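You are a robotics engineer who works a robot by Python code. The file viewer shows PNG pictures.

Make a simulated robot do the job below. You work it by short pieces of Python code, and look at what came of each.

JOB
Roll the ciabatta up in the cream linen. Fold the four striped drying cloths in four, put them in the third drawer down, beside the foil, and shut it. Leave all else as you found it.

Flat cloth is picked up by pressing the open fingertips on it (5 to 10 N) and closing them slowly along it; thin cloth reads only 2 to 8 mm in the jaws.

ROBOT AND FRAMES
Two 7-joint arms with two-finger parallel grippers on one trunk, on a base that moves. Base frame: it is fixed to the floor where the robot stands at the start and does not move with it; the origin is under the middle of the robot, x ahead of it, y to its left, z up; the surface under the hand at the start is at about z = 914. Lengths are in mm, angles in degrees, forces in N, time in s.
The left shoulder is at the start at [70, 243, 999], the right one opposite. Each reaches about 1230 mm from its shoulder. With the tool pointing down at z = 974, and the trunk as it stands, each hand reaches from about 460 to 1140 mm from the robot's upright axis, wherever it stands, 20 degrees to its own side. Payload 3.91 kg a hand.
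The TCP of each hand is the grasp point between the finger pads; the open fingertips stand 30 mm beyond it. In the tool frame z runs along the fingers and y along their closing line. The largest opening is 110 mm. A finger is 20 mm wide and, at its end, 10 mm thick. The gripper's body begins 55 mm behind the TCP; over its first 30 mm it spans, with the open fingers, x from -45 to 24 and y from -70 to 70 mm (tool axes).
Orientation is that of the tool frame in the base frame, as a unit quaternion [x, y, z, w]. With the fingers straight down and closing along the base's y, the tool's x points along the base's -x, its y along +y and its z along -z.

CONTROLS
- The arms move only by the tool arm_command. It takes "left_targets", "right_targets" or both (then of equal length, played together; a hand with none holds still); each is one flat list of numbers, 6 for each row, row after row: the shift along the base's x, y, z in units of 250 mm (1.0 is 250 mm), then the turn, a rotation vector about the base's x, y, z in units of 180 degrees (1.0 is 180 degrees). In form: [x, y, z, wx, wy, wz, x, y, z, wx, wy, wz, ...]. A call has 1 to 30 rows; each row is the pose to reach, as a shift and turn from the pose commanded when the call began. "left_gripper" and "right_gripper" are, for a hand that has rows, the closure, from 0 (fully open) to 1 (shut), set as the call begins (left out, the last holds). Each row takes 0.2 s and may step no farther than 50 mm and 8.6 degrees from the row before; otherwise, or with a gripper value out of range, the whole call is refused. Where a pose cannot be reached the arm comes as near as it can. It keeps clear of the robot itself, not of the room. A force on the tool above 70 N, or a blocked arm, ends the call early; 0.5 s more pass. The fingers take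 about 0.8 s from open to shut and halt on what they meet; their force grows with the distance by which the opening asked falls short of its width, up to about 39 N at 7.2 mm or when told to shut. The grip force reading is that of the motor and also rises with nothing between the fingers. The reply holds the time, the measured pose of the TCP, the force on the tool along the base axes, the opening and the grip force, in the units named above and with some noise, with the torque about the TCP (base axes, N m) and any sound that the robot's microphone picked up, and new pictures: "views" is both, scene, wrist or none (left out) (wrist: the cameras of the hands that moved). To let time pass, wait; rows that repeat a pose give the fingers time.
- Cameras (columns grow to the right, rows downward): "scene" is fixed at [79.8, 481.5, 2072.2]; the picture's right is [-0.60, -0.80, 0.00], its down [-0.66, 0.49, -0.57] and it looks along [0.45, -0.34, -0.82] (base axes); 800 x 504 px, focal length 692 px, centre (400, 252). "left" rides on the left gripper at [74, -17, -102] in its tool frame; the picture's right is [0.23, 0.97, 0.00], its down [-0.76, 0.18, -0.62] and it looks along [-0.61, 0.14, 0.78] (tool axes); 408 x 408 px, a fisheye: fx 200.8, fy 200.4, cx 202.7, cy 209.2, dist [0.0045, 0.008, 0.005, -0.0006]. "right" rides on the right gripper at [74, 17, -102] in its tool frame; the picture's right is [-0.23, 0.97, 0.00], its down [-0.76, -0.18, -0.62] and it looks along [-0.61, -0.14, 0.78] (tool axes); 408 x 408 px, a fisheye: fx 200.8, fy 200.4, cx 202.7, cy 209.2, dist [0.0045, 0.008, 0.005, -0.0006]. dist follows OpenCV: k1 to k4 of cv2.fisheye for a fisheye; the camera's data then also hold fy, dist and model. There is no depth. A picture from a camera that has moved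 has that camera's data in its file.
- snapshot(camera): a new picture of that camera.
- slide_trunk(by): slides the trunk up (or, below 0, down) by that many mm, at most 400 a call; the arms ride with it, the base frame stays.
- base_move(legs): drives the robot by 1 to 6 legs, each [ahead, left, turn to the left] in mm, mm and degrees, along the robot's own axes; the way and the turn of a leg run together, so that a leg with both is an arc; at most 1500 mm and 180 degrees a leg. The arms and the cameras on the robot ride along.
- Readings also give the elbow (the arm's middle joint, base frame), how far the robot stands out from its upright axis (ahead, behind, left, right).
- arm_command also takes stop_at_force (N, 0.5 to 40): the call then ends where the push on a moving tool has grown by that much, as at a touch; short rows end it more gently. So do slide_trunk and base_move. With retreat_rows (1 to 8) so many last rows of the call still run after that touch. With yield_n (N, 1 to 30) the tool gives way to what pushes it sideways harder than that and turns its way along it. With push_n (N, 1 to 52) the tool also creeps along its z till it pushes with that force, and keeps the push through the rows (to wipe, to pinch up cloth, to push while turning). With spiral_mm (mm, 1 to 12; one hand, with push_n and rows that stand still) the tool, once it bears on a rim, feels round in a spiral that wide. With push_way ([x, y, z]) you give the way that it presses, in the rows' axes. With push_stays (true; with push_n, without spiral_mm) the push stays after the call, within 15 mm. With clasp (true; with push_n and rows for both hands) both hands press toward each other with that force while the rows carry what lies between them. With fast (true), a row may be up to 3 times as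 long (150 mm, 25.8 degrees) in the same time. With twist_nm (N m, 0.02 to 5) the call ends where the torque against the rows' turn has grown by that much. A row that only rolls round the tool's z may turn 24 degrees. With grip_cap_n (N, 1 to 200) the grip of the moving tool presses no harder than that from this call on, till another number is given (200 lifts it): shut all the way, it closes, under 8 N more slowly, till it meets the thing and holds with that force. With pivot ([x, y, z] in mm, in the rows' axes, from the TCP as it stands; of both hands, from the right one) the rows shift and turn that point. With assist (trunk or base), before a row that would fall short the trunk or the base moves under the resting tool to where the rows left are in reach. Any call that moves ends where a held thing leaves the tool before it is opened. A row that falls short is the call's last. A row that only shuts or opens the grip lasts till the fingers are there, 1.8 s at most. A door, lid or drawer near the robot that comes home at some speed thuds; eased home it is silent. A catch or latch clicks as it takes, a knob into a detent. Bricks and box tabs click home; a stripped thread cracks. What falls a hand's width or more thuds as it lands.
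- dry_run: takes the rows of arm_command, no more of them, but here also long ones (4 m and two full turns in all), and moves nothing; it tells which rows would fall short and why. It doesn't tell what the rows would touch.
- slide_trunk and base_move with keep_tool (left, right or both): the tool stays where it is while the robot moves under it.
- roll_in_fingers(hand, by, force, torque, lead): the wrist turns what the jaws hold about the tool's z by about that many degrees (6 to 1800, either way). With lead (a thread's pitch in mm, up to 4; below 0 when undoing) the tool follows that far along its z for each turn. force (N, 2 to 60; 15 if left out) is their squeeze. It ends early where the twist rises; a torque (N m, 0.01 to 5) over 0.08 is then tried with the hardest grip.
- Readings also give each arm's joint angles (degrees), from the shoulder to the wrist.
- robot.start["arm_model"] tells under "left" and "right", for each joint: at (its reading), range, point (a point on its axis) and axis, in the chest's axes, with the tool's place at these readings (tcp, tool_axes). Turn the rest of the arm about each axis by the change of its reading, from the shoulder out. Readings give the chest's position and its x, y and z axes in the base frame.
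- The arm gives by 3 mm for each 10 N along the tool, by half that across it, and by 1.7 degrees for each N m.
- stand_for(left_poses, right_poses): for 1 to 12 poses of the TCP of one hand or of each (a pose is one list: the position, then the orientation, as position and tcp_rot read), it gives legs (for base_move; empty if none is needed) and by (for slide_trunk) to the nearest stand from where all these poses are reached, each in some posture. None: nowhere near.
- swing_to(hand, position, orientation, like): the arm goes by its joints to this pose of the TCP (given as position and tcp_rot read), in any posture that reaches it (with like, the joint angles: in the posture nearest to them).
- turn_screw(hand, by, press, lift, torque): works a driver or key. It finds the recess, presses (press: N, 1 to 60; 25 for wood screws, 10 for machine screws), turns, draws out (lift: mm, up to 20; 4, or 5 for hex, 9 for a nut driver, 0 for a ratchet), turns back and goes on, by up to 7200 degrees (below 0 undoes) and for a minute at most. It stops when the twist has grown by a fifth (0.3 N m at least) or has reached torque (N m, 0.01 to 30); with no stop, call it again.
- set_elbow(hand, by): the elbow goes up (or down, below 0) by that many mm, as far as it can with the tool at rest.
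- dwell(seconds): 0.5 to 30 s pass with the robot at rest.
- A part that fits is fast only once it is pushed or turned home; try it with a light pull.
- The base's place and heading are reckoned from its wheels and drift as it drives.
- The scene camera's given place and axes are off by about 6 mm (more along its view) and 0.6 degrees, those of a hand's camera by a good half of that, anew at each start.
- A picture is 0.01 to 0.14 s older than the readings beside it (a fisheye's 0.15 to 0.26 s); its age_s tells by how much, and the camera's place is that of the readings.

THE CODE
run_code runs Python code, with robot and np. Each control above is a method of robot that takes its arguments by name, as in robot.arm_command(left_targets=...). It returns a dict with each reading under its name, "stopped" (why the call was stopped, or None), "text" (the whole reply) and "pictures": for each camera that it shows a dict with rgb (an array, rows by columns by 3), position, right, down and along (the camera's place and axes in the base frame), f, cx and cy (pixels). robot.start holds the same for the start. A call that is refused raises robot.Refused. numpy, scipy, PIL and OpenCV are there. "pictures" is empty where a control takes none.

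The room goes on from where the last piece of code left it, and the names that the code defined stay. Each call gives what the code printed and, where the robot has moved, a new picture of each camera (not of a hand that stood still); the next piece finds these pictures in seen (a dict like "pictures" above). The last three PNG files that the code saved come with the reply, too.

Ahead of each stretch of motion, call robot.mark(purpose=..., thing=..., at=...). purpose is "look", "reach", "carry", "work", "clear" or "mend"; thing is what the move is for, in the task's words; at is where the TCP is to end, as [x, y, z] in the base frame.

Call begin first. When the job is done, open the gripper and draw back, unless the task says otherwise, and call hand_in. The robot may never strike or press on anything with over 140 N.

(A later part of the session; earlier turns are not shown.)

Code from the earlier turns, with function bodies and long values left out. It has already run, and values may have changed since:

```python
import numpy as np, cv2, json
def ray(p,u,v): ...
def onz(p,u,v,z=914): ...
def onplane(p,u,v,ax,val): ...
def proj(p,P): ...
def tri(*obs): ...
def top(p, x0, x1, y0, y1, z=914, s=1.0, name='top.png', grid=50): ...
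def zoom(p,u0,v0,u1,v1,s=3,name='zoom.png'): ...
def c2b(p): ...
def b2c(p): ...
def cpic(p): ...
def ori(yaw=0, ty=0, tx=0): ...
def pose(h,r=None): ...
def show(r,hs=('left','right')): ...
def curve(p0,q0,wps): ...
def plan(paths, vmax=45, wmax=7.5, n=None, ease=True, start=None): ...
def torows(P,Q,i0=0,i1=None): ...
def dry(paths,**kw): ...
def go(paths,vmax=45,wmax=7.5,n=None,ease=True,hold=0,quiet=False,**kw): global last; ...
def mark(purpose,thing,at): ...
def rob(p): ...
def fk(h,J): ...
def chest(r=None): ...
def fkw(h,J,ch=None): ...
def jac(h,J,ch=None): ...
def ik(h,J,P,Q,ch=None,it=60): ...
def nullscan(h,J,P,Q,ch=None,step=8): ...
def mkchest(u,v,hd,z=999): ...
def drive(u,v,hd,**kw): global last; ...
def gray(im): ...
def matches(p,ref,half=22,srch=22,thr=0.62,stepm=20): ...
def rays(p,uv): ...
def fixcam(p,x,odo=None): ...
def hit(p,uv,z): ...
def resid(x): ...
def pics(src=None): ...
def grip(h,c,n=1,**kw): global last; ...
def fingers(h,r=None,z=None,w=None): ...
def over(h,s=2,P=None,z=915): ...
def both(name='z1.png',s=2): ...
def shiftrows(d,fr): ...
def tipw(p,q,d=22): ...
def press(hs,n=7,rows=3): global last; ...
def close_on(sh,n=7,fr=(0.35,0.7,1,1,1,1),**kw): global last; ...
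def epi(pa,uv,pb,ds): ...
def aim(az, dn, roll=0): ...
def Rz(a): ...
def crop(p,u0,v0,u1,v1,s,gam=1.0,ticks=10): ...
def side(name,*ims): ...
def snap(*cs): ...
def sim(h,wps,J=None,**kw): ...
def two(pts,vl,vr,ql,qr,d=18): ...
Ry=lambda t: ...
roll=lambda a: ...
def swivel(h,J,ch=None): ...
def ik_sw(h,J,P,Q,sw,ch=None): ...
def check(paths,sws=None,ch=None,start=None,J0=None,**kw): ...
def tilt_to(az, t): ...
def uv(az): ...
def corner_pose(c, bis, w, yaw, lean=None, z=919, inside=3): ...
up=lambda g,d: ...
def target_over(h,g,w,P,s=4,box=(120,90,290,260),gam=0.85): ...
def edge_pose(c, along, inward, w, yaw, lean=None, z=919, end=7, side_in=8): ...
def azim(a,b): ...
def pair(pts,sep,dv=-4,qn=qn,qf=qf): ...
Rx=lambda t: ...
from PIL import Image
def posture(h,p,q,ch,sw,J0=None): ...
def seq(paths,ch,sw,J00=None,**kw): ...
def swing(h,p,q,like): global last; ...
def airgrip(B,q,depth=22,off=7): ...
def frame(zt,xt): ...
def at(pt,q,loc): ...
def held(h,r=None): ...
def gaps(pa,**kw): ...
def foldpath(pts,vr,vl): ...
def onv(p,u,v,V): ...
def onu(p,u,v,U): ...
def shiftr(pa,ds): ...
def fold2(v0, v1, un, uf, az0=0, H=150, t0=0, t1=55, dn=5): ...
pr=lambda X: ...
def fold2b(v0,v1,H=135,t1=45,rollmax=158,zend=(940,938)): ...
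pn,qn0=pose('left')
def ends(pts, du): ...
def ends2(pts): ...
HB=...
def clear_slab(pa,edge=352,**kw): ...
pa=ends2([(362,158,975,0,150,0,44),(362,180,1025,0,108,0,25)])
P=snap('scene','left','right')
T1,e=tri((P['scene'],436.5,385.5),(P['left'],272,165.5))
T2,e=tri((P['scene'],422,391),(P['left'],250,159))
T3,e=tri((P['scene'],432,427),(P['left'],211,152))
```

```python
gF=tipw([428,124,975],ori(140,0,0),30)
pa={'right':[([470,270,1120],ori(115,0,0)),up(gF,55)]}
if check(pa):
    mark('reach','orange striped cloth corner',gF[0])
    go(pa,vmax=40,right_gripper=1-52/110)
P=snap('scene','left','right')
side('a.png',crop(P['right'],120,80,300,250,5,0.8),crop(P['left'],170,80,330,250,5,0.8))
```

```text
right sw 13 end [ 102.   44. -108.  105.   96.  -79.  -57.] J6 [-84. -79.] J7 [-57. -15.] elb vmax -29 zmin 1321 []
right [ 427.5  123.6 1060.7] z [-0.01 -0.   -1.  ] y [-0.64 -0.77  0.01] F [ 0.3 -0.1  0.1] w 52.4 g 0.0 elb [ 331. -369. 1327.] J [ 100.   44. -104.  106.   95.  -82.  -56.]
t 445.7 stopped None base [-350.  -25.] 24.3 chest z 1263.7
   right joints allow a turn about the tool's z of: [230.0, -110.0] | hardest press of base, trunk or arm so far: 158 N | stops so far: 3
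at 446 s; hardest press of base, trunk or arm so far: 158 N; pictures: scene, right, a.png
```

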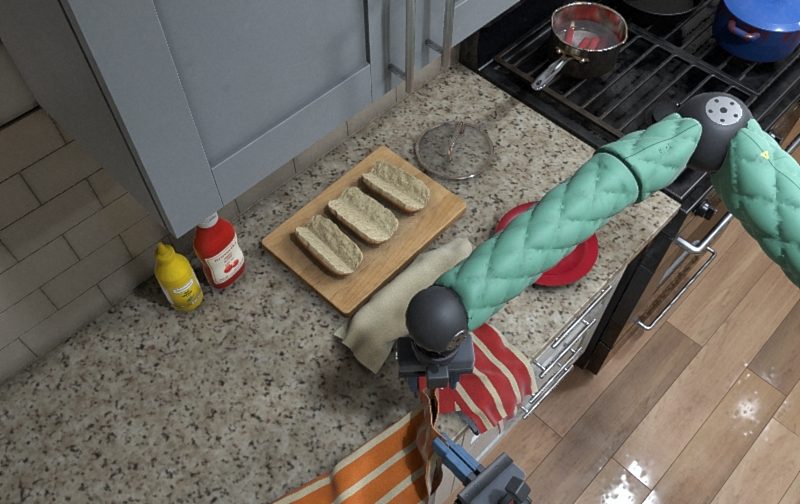

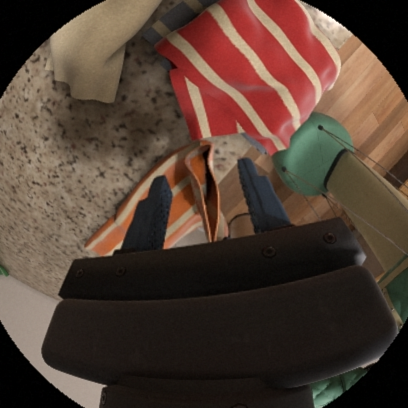

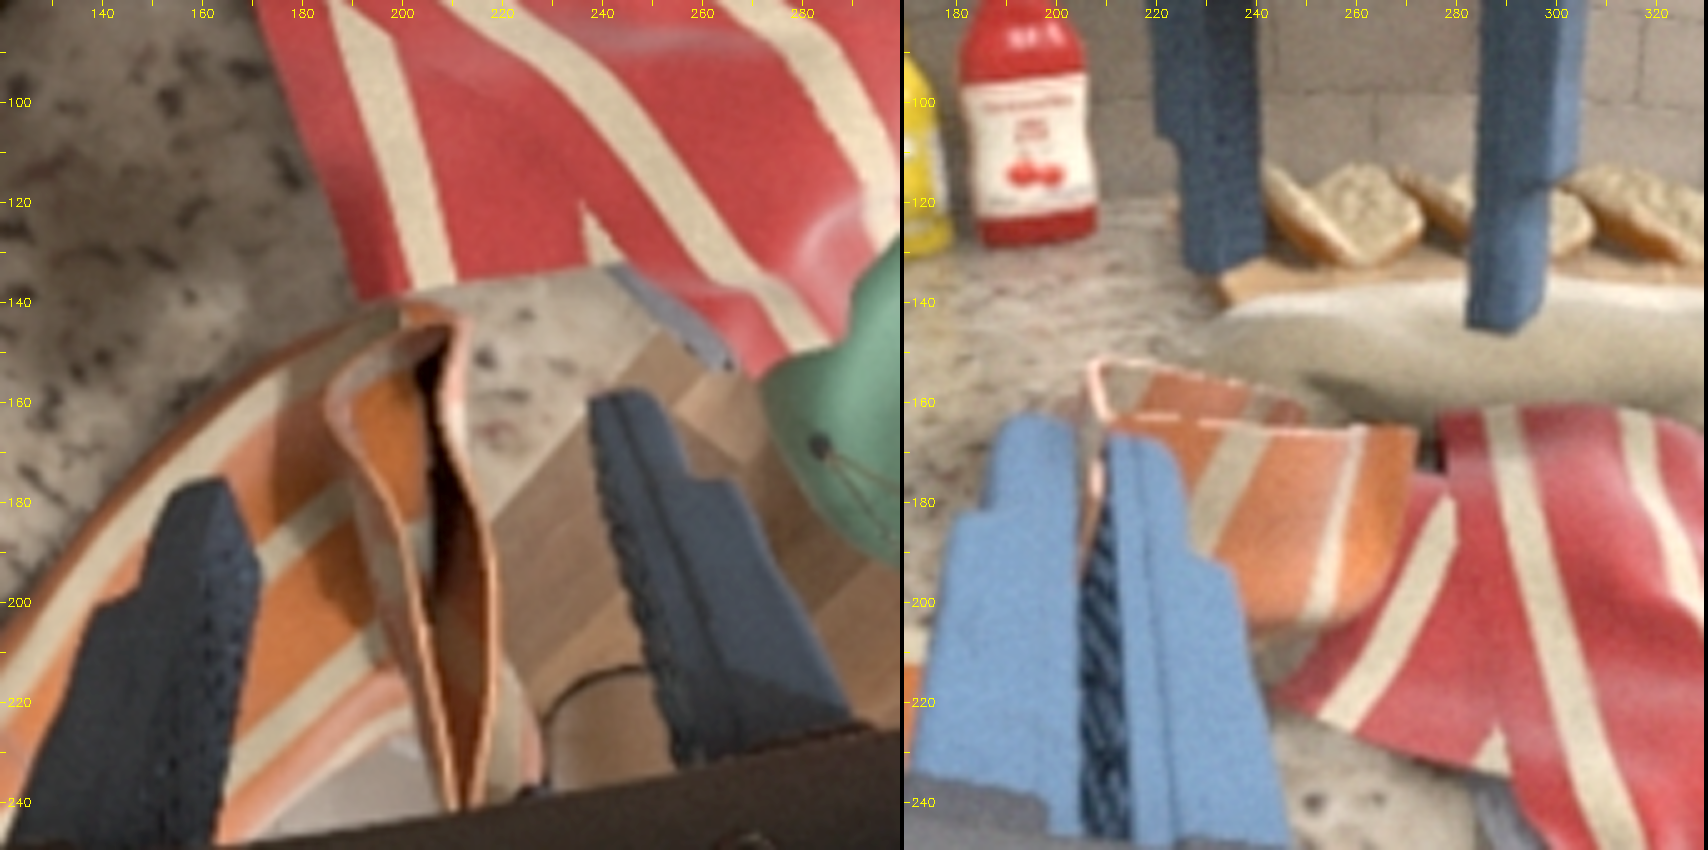

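```python
T1,e=tri((P['right'],211,143),(P['left'],272,165.5)); print(T1,e)
T2,e=tri((P['right'],185,160),(P['left'],250,159)); print(T2,e)
c=(T1+T2)/2; gF=tipw([c[0]-9,c[1]+7,min(T1[2],T2[2])-18],ori(140,0,0),30); print(gF[0])
def pair2(pts):
    L=[];Rr=[]
    for u,v,z,ps,r,du,dv,dz,yw,t in pts:
        c=np.array([u,v,z],float)
        L.append(tipw(c,Rz(ps)*Ry(4)*Rx(r)*qn0,30)); Rr.append(tipw(c+Rz(ps).apply([du,dv,0])+[0,0,dz],Rz(ps)*Rx(t)*ori(yw),30))
    return {'left':L,'right':Rr}
F=[(362,230,1060,0,92,88,-22,-25,165,5),(366,330,1062,-5,62,94,-6,-12,180,-10),(372,415,1005,-10,36,94,-6,-6,180,-20),(375,449,944,-12,16,94,-4,-4,180,-24)]
pa=pair2(F)
ok=max(e)<4 and check({'right':[gF]})
if ok:
    go({'right':[gF]},vmax=22,quiet=True); grip('right',1,grip_cap_n=30)
    print(check(pa),clear_slab(pa))
P=snap('scene','left','right')
side('a.png',crop(P['right'],120,80,300,250,5,0.8),crop(P['left'],170,80,330,250,5,0.8))
```

```text
[429.8 105.6 995.6] [1.0, 1.0]
[ 439.5  129.7 1000.5] [1.9, 1.9]
[ 425.65  124.65 1007.6 ]
right sw 10 end [  96.   43. -105.  104.   91.  -79.  -56.] J6 [-81. -79.] J7 [-56. -56.] elb vmax -359 zmin 1295 []
right [ 425.6  124.8 1007.5] z [ 0.    0.01 -1.  ] y [-0.64 -0.77 -0.01] F [-0.  -0.2  0.4] w 6.0 g 23.9 elb [ 335. -364. 1304.] J [  97.   44. -105.  106.   91.  -78.  -55.]
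t 449.0 stopped None base [-350.  -25.] 24.3 chest z 1263.7
   right joints allow a turn about the tool's z of: [230.0, -110.0] | hardest press of base, trunk or arm so far: 158 N | stops so far: 3
left sw 4 end [ 68.  53. -96. 107. -51. -26.  18.] J6 [-73. -26.] J7 [-94.  18.] elb vmax 737 zmin 1125 []
right sw 10 end [  87.   -3. -103.   43.   94. -103.  -98.] J6 [-103.  -77.] J7 [-98. -56.] elb vmax 63 zmin 1228 []
left body clearance to the slab 55
right body clearance to the slab 75
True 54.61980553577945
at 449 s; hardest press of base, trunk or arm so far: 158 N; pictures: scene, right, a.png
```

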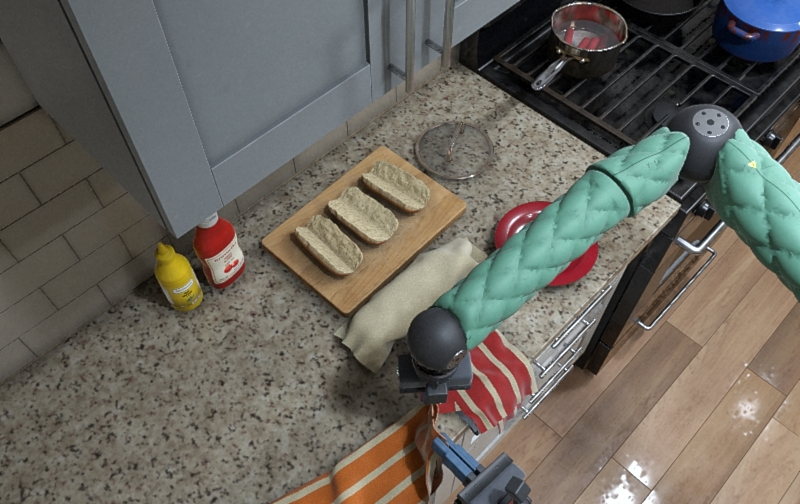

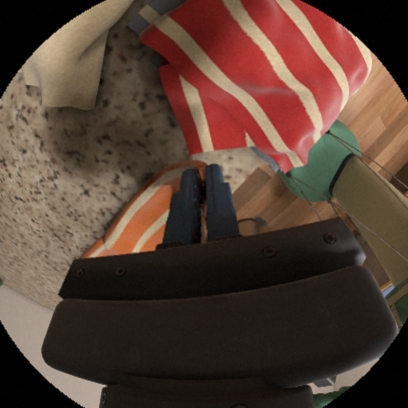

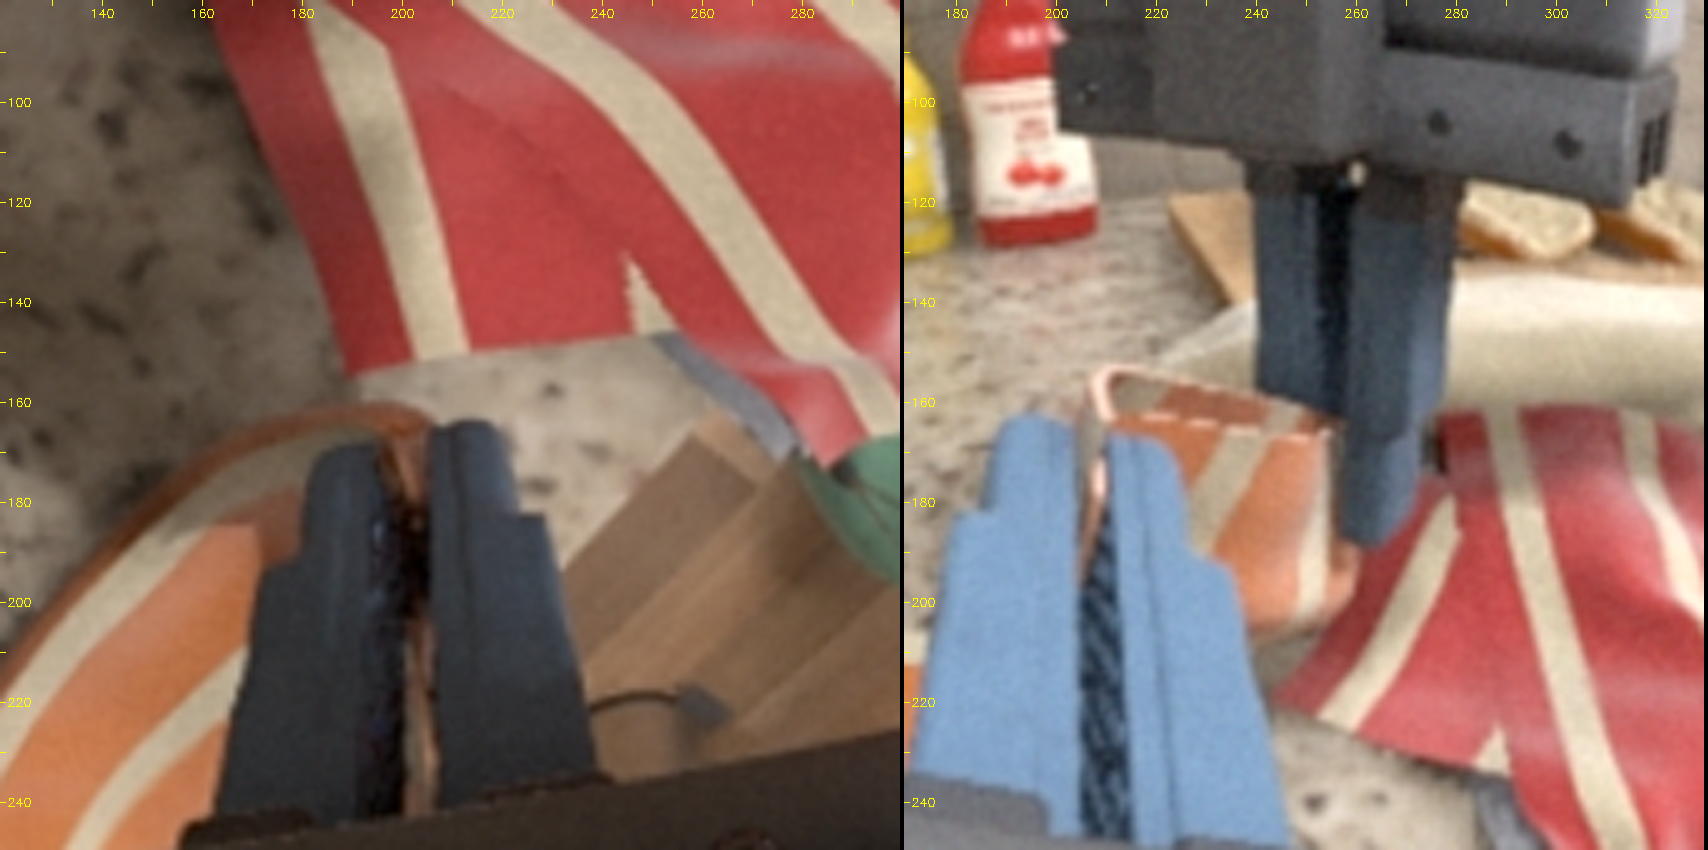

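```python
F=[(362,230,1060,0,92,84,-22,-22,165,5),(366,330,1062,-5,62,90,-6,-12,180,-10),(372,415,1005,-10,36,91,-6,-6,180,-20),(375,449,944,-12,16,91,-4,-4,180,-24)]
pa=pair2(F)
if check(pa) and clear_slab(pa)>15:
    mark('work','orange striped cloth',pa['left'][-1][0])
    go(pa,vmax=24,wmax=6.5)
P=snap('scene','left','right')
side('a.png',crop(P['right'],80,60,330,250,4,0.8),crop(P['left'],120,80,300,250,4,0.8))
top(P['right'],310,560,220,520,z=925,s=3,name='b.png',grid=20)
```

```text
left sw 4 end [ 68.  53. -96. 107. -51. -26.  18.] J6 [-73. -26.] J7 [-94.  18.] elb vmax 737 zmin 1125 []
right sw 10 end [  87.   -3. -103.   44.   94. -103.  -97.] J6 [-103.  -77.] J7 [-97. -56.] elb vmax 62 zmin 1229 []
left body clearance to the slab 55
right body clearance to the slab 75
left [346.2 455.3 945.9] z [ 0.98 -0.21 -0.07] y [ 0.01 -0.28  0.96] F [ 2.4 -1.5  2.1] w 3.1 g 38.5 elb [-297.  701. 1019.] J [ 46.  51. -67. 109. -29. -17. -15.]
right [465.1 439.8 967.2] z [-0.08 -0.4  -0.91] y [-0.19 -0.89  0.41] F [-0.9 -0.2  0.7] w 2.7 g 38.6 elb [ 286.   54. 1258.] J [  90.   -2. -108.   48.  100. -100.  -96.]
t 453.9 stopped None base [-350.  -25.] 24.3 chest z 1264.3
   left joints allow a turn about the tool's z of: [220.0, -320.0] | right joints allow a turn about the tool's z of: [270.0, -70.0] | hardest press of base, trunk or arm so far: 158 N | stops so far: 3
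at 454 s; hardest press of base, trunk or arm so far: 158 N; pictures: scene, right, left, a.png, b.png
```

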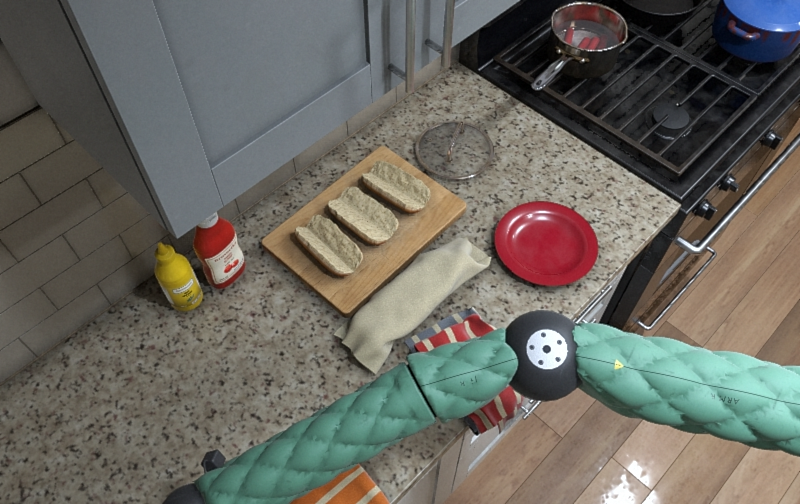

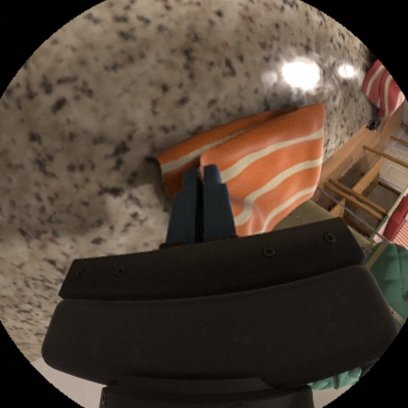

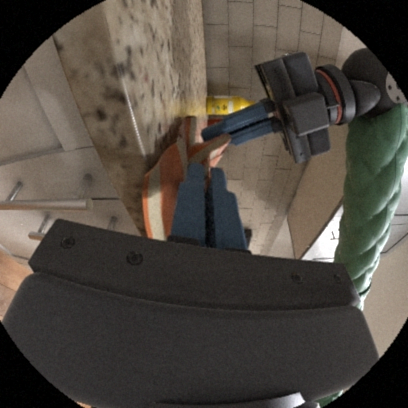

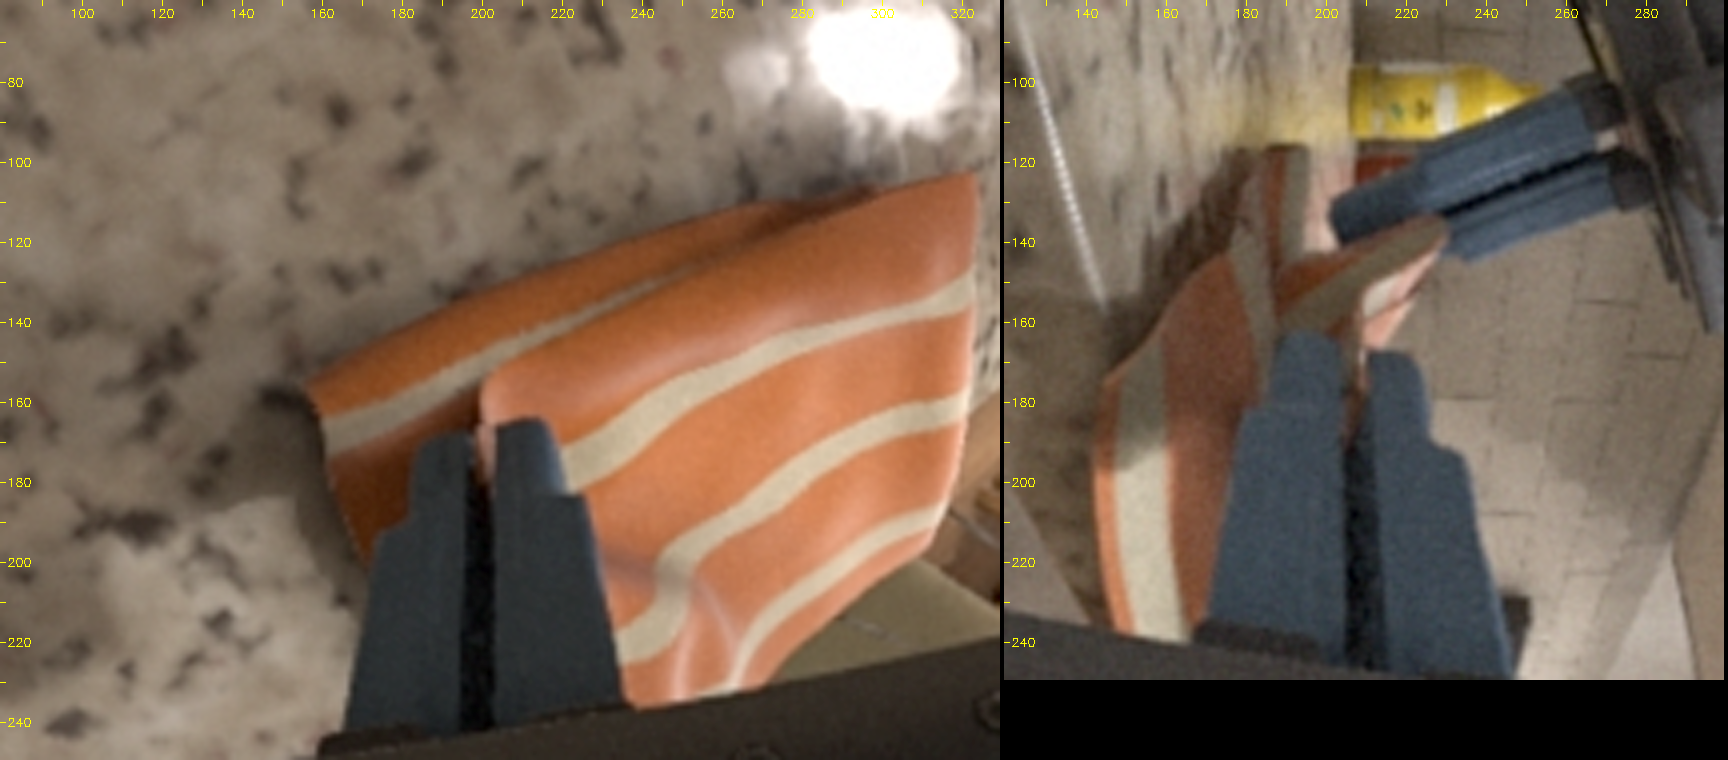

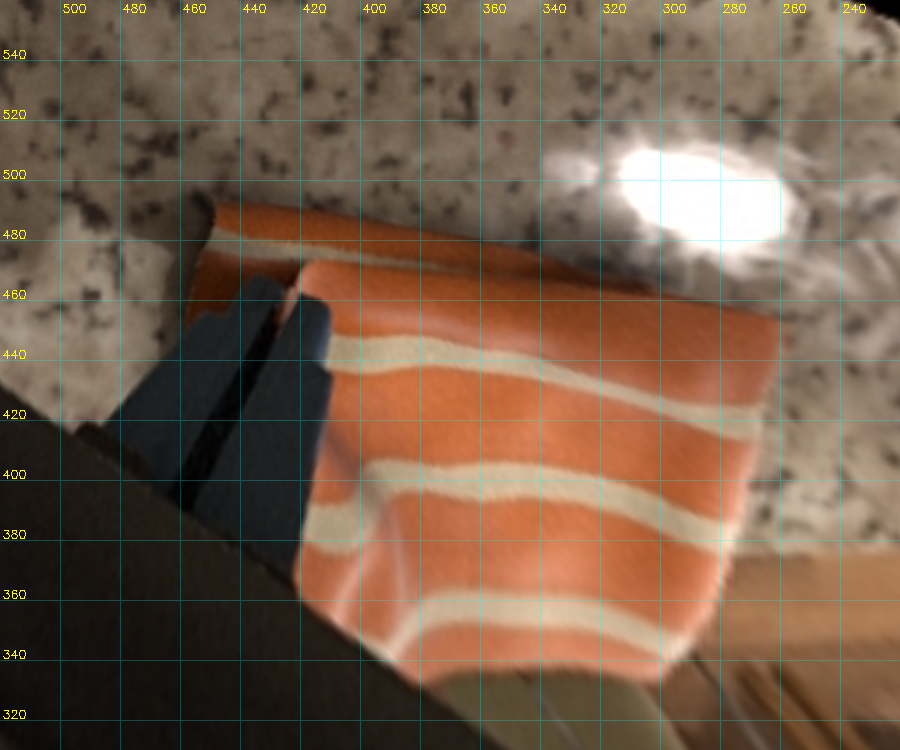

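```python
gl,gr=pose('left'),pose('right'); d=np.array([7,6,-1.])
go({'left':[(gl[0]+d,gl[1])],'right':[(gr[0]+d,gr[1])]},vmax=10,quiet=True)
mark('clear','orange striped cloth',up(pose('left'),70)[0])
grip('left',1-14/110)
gl=pose('left'); go({'left':[(up(gl,65)[0]+[0,0,4],gl[1])]},vmax=22,quiet=True)
grip('right',1-16/110)
gr=pose('right'); gl=pose('left')
pa={'right':[(up(gr,40)[0]+[0,10,0],gr[1]),([480,380,1110],ori(150,0,0))],'left':[(gl[0]+[-5,0,50],gl[1]),([300,490,1100],aim(0,25,-80))]}
if check(pa): go(pa,vmax=32)
P=snap('scene','left','right')
top(P['right'],310,560,220,520,z=925,s=3,name='b.png',grid=20)
side('a.png',crop(P['left'],100,0,408,260,4,0.8))
```

```text
left [352.6 461.  945.5] z [ 0.98 -0.21 -0.07] y [ 0.01 -0.28  0.96] F [ 2.2 -1.5  2. ] w 14.1 g 0.1 elb [-293.  701. 1018.] J [ 46.  50. -67. 108. -29. -16. -15.]
t 455.4 stopped None base [-350.  -25.] 24.3 chest z 1264.3
   left joints allow a turn about the tool's z of: [220.0, -330.0] | hardest press of base, trunk or arm so far: 158 N | stops so far: 3
right [472.  446.2 966.8] z [-0.08 -0.4  -0.91] y [-0.19 -0.89  0.41] F [-0.2  0.   0.3] w 15.8 g 0.0 elb [ 279.   65. 1253.] J [  90.   -3. -108.   44.  100. -100.  -98.]
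t 457.2 stopped None base [-350.  -25.] 24.3 chest z 1264.2
   right joints allow a turn about the tool's z of: [270.0, -70.0] | hardest press of base, trunk or arm so far: 158 N | stops so far: 3
right sw 17 end [ 102.   16. -106.   72.  105.  -82.  -72.] J6 [-103.  -82.] J7 [-103.  -72.] elb vmax 114 zmin 1244 []
left sw -12 end [ 63.  57. -67. 121.  31. -47. -48.] J6 [-47. -16.] J7 [-48. -14.] elb vmax 751 zmin 1024 ['sing']
at 457 s; hardest press of base, trunk or arm so far: 158 N; pictures: scene, right, left, b.png, a.png
```

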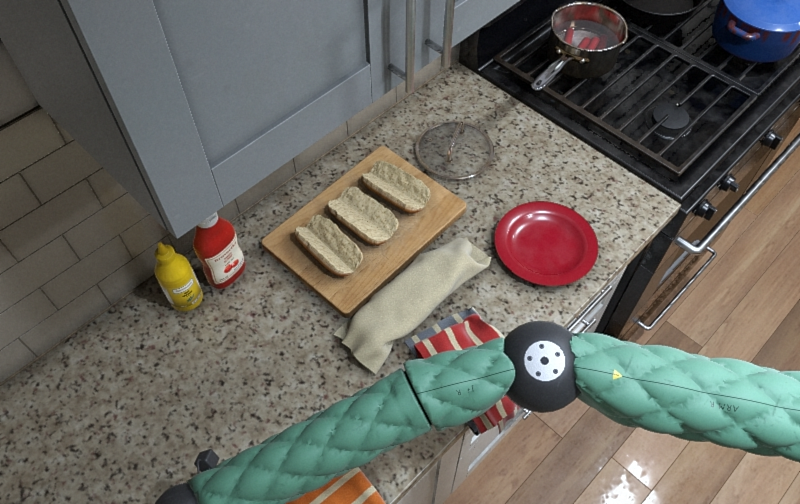

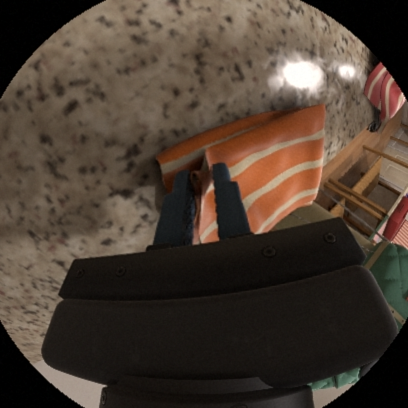

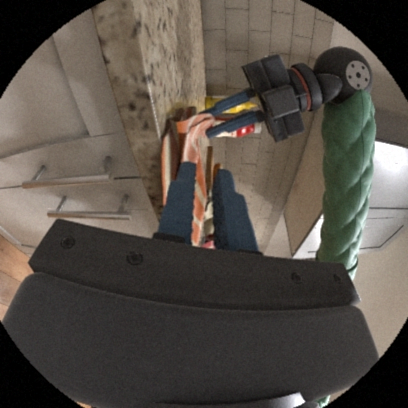

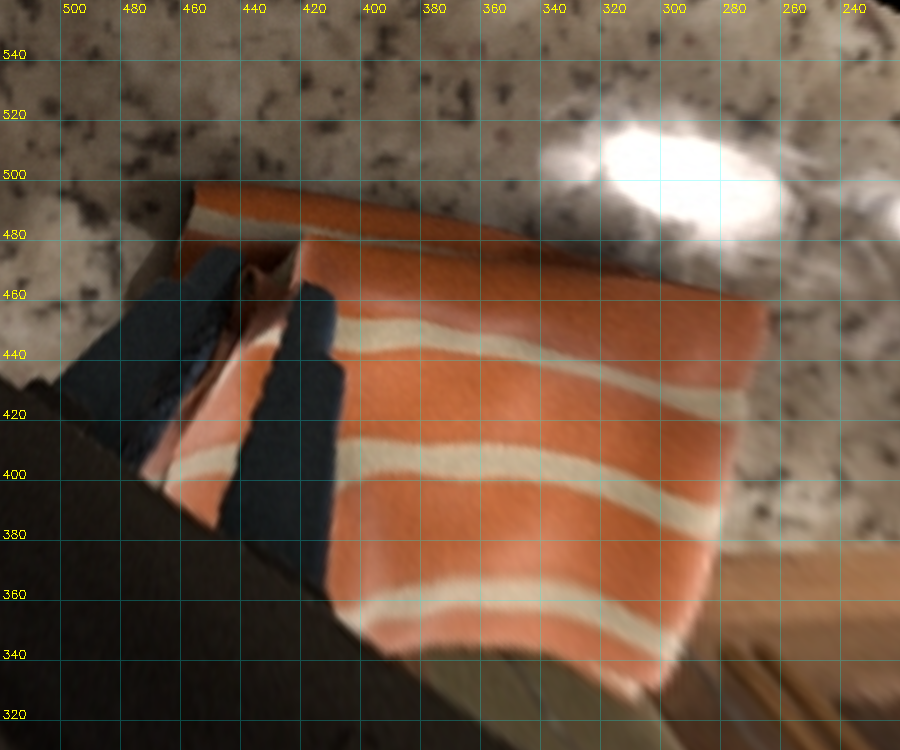

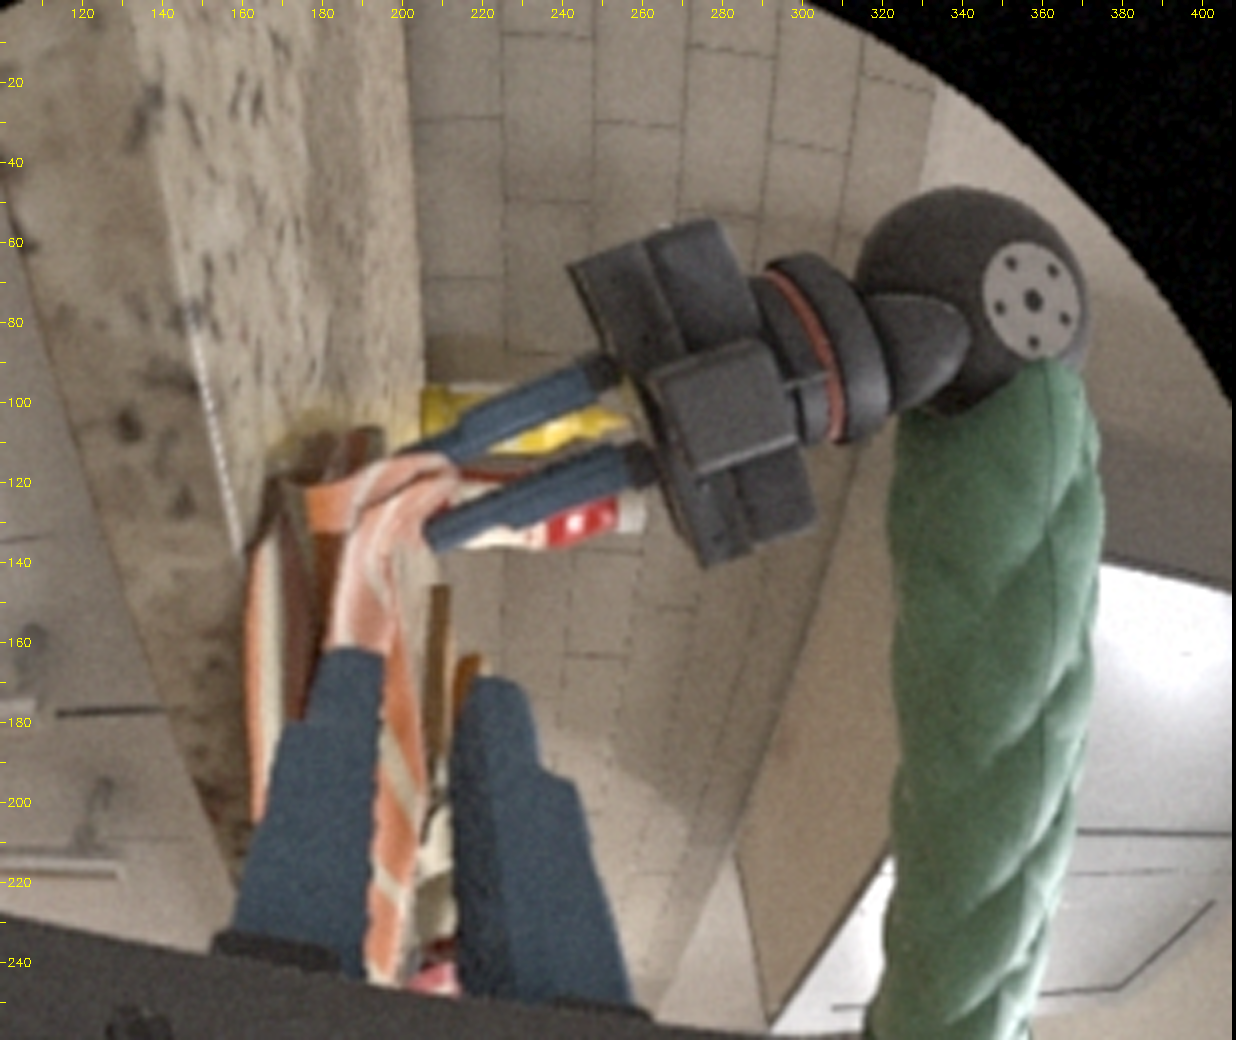

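```python
qG=Rz(35)*ori(0,-32)
pa={'right':[(up(gr,40)[0]+[0,14,0],gr[1]),([470,400,1100],ori(160,0,0)),([330,60,1130],ori(120,-10,0))],
    'left':[(gl[0]+[-3,0,45],Ry(10)*gl[1]),([380,540,1100],Rz(10)*aim(0,40,-110)),([590,665,1110],qG)]}
check(pa); clear_slab(pa)
mark('reach','green striped cloth',[590,665,1110])
go(pa,vmax=38,right_gripper=1-32/110,left_gripper=1-60/110)
P=snap('scene','left','right')
Image.fromarray(P['left']['rgb']).resize((1020,1020),Image.LANCZOS).save('l.png')
```

```text
right sw 17 end [ 117.   50. -116.  124.   92.  -78.  -25.] J6 [-104.  -77.] J7 [-104.  -25.] elb vmax 122 zmin 1244 []
left sw -12 end [ 85.  23. -77.  52.  59. -71.  41.] J6 [-71. -16.] J7 [-50.  41.] elb vmax 745 zmin 1024 ['sing']
right body clearance to the slab 87
left body clearance to the slab 110
right [ 330.9   57.7 1129.4] z [ 0.18 -0.   -0.98] y [-0.85 -0.5  -0.15] F [0.  0.2 0.2] w 31.8 g 0.1 elb [ 293. -444. 1381.] J [ 110.   52. -107.  126.   89.  -84.  -24.]
left [ 590.1  664.7 1110.7] z [ 0.43  0.31 -0.85] y [-0.57  0.82  0.01] F [0.2 0.3 0.4] w 59.8 g 0.1 elb [   2.  601. 1197.] J [ 81.  23. -66.  55.  50. -76.  39.]
t 463.1 stopped None base [-350.  -25.] 24.3 chest z 1264.4
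   left joints allow a turn about the tool's z of: [210.0, -170.0] | right joints allow a turn about the tool's z of: [190.0, -140.0] | hardest press of base, trunk or arm so far: 158 N | stops so far: 3
at 463 s; hardest press of base, trunk or arm so far: 158 N; pictures: scene, right, left, l.png
```

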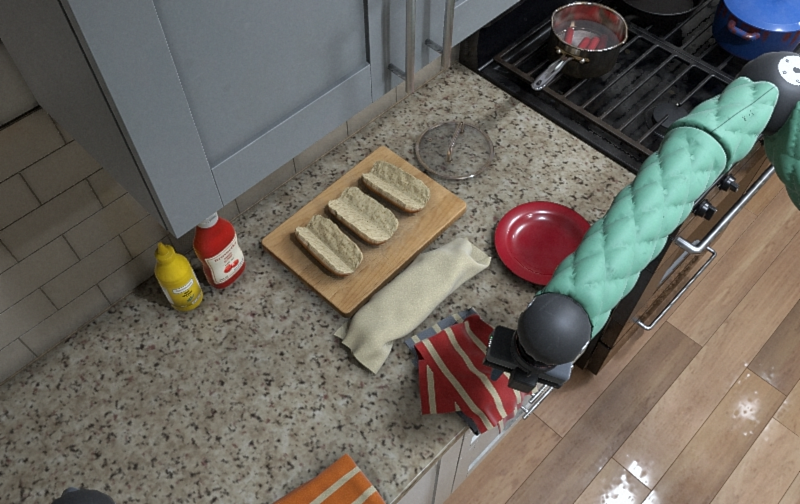

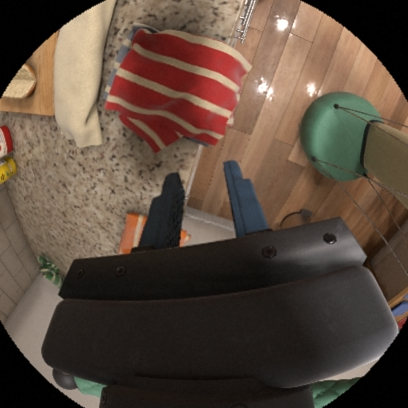

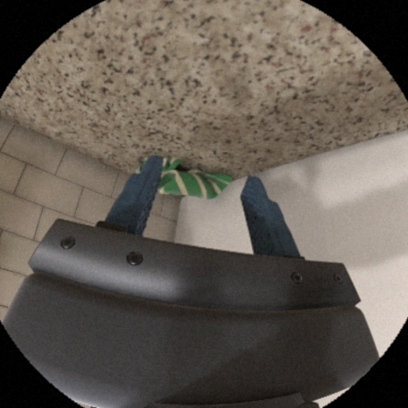

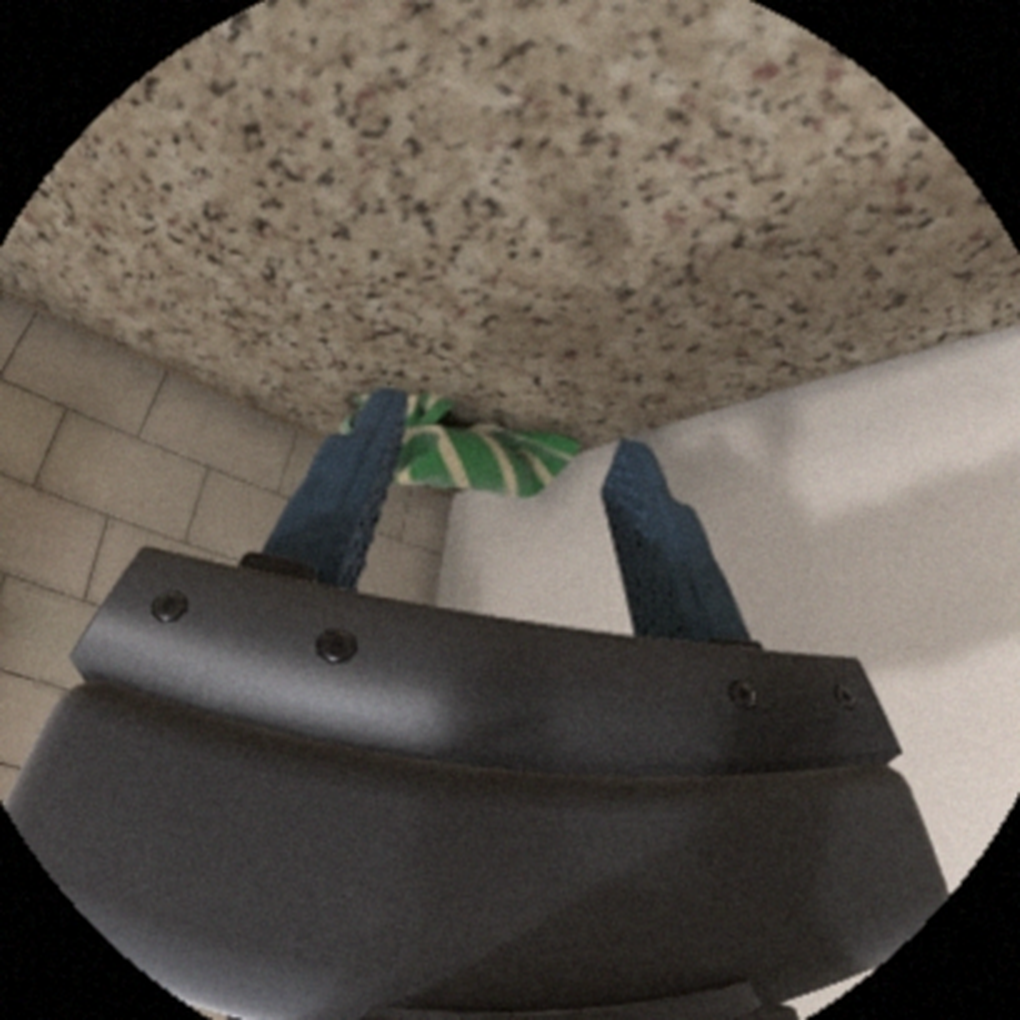

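```python
mark('reach','green striped cloth',[810,710,1110])
drive(-132,20,24.3)
P=snap('scene','left','right')
side('a.png',crop(P['left'],90,60,330,230,7,0.75))
top(P['left'],740,1020,680,950,z=930,s=4,name='b.png',grid=20)
```

```text
left [ 809.1  710.9 1112.2] z [ 0.43  0.31 -0.85] y [-0.57  0.82  0.01] F [0.3 0.4 0.3] w 59.8 g 0.0 elb [ 222.  648. 1197.] J [ 81.  23. -66.  56.  50. -76.  40.]
right [ 552.1  103.8 1130.2] z [ 0.18 -0.   -0.98] y [-0.85 -0.51 -0.15] F [-0.1 -0.3  0. ] w 31.8 g 0.2 elb [ 516. -398. 1381.] J [ 110.   52. -107.  126.   89.  -84.  -24.]
t 466.5 stopped None base [-127.   23.] 24.3 chest z 1264.4
   hardest press of base, trunk or arm so far: 158 N | stops so far: 3
at 467 s; hardest press of base, trunk or arm so far: 158 N; pictures: scene, right, left, a.png, b.png
```

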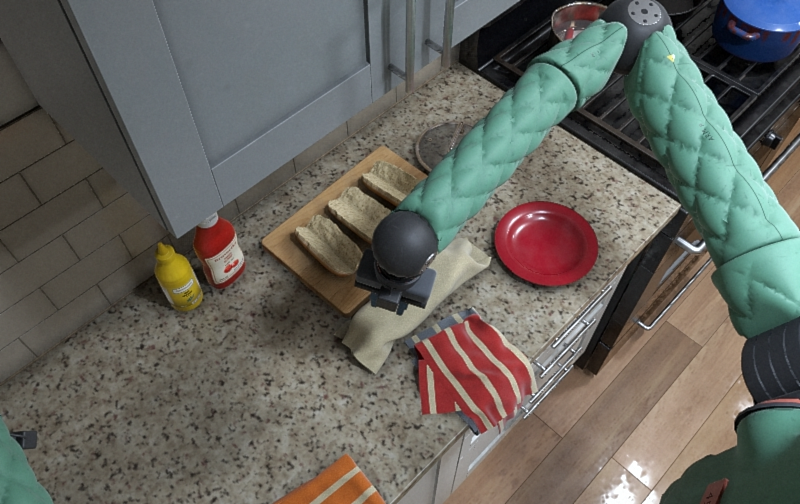

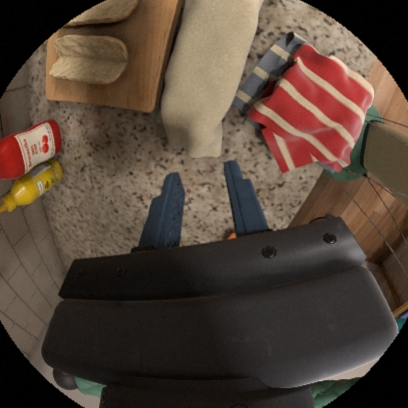

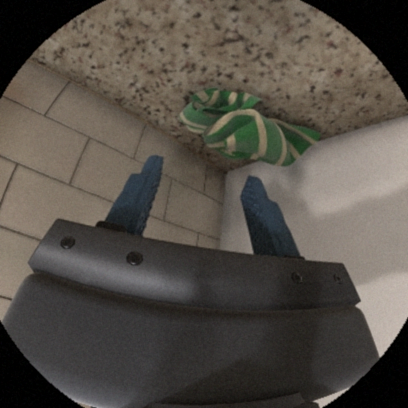

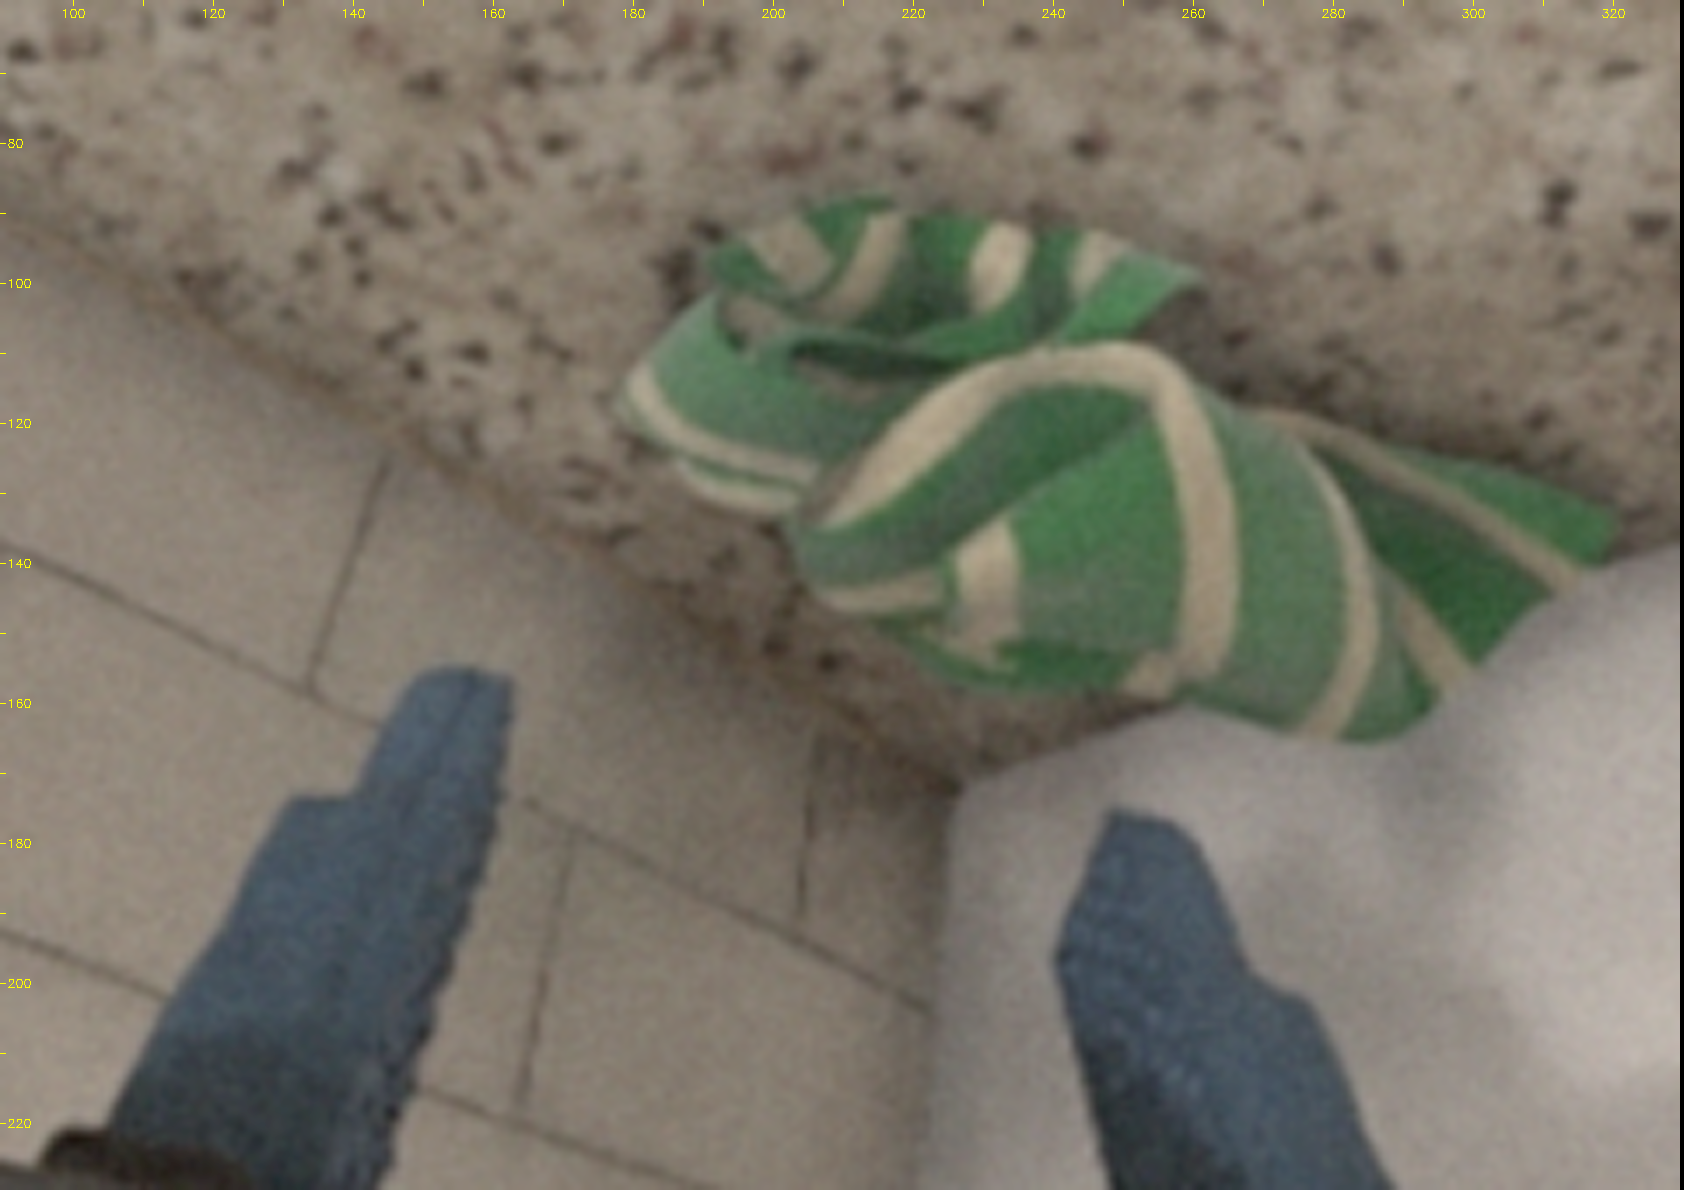

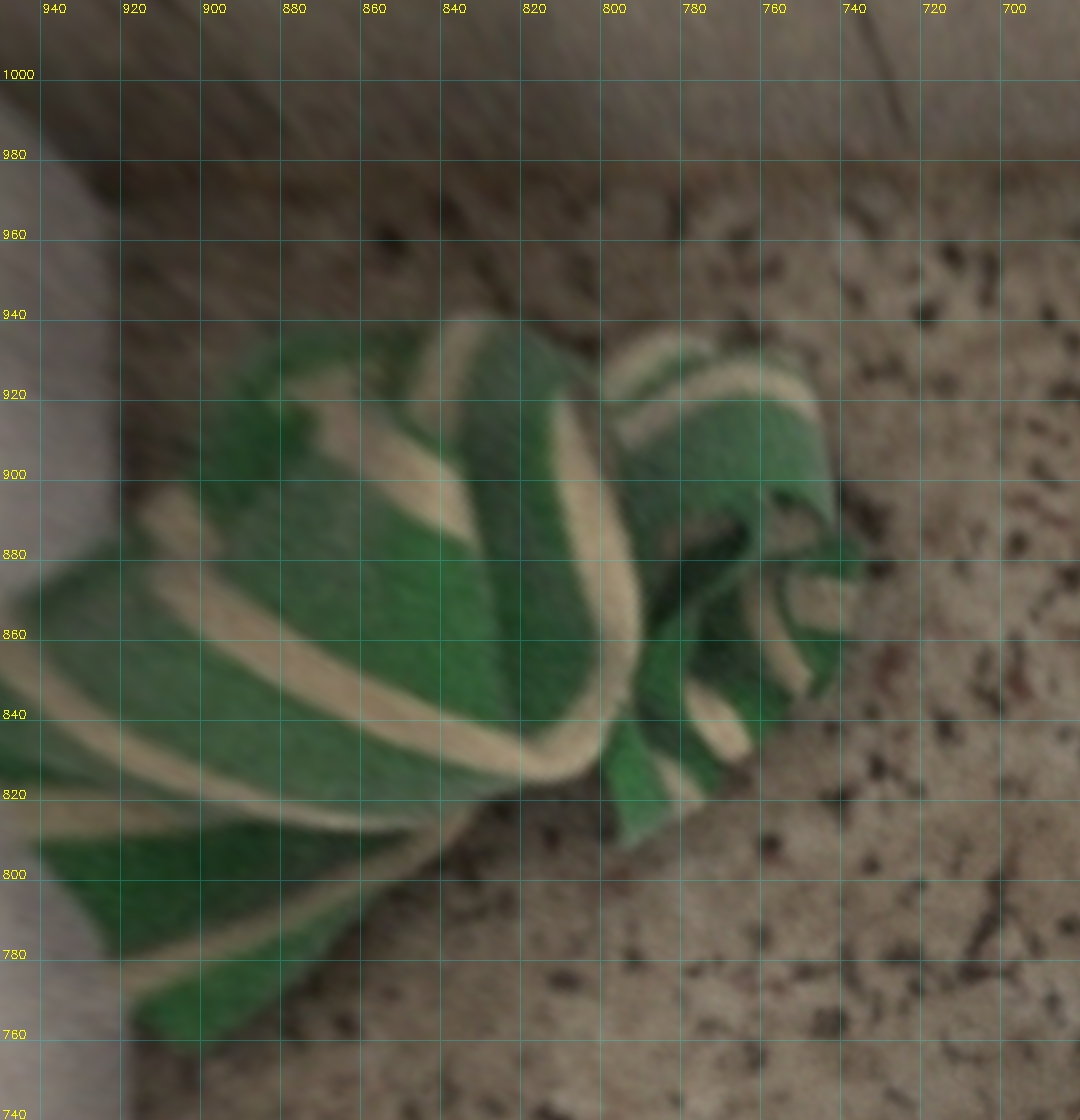

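```python
PG=P
qG2=Rz(25)*ori(0,-25)
pa={'left':[([775,765,1030],qG2)]}
if check(pa) and clear_slab(pa)>20: go(pa,vmax=30)
P=snap('left')
side('a.png',crop(P['left'],110,70,330,240,7,0.75))
top(P['left'],740,960,700,920,z=930,s=5,name='b.png',grid=20)
```

```text
left sw -22 end [ 77.  25. -65.  49.  59. -73.  22.] J6 [-75. -73.] J7 [22. 38.] elb vmax 658 zmin 1164 []
left body clearance to the slab 146
left [ 775.6  766.6 1027.5] z [ 0.38  0.18 -0.91] y [-0.42  0.91 -0.  ] F [0.3 0.3 0.6] w 59.8 g 0.0 elb [ 197.  663. 1160.] J [ 76.  26. -63.  52.  58. -74.  22.]
t 468.6 stopped None base [-127.   23.] 24.3 chest z 1264.4
   left joints allow a turn about the tool's z of: [190.0, -160.0] | hardest press of base, trunk or arm so far: 158 N | stops so far: 3
at 469 s; hardest press of base, trunk or arm so far: 158 N; pictures: scene, left, a.png, b.png
```

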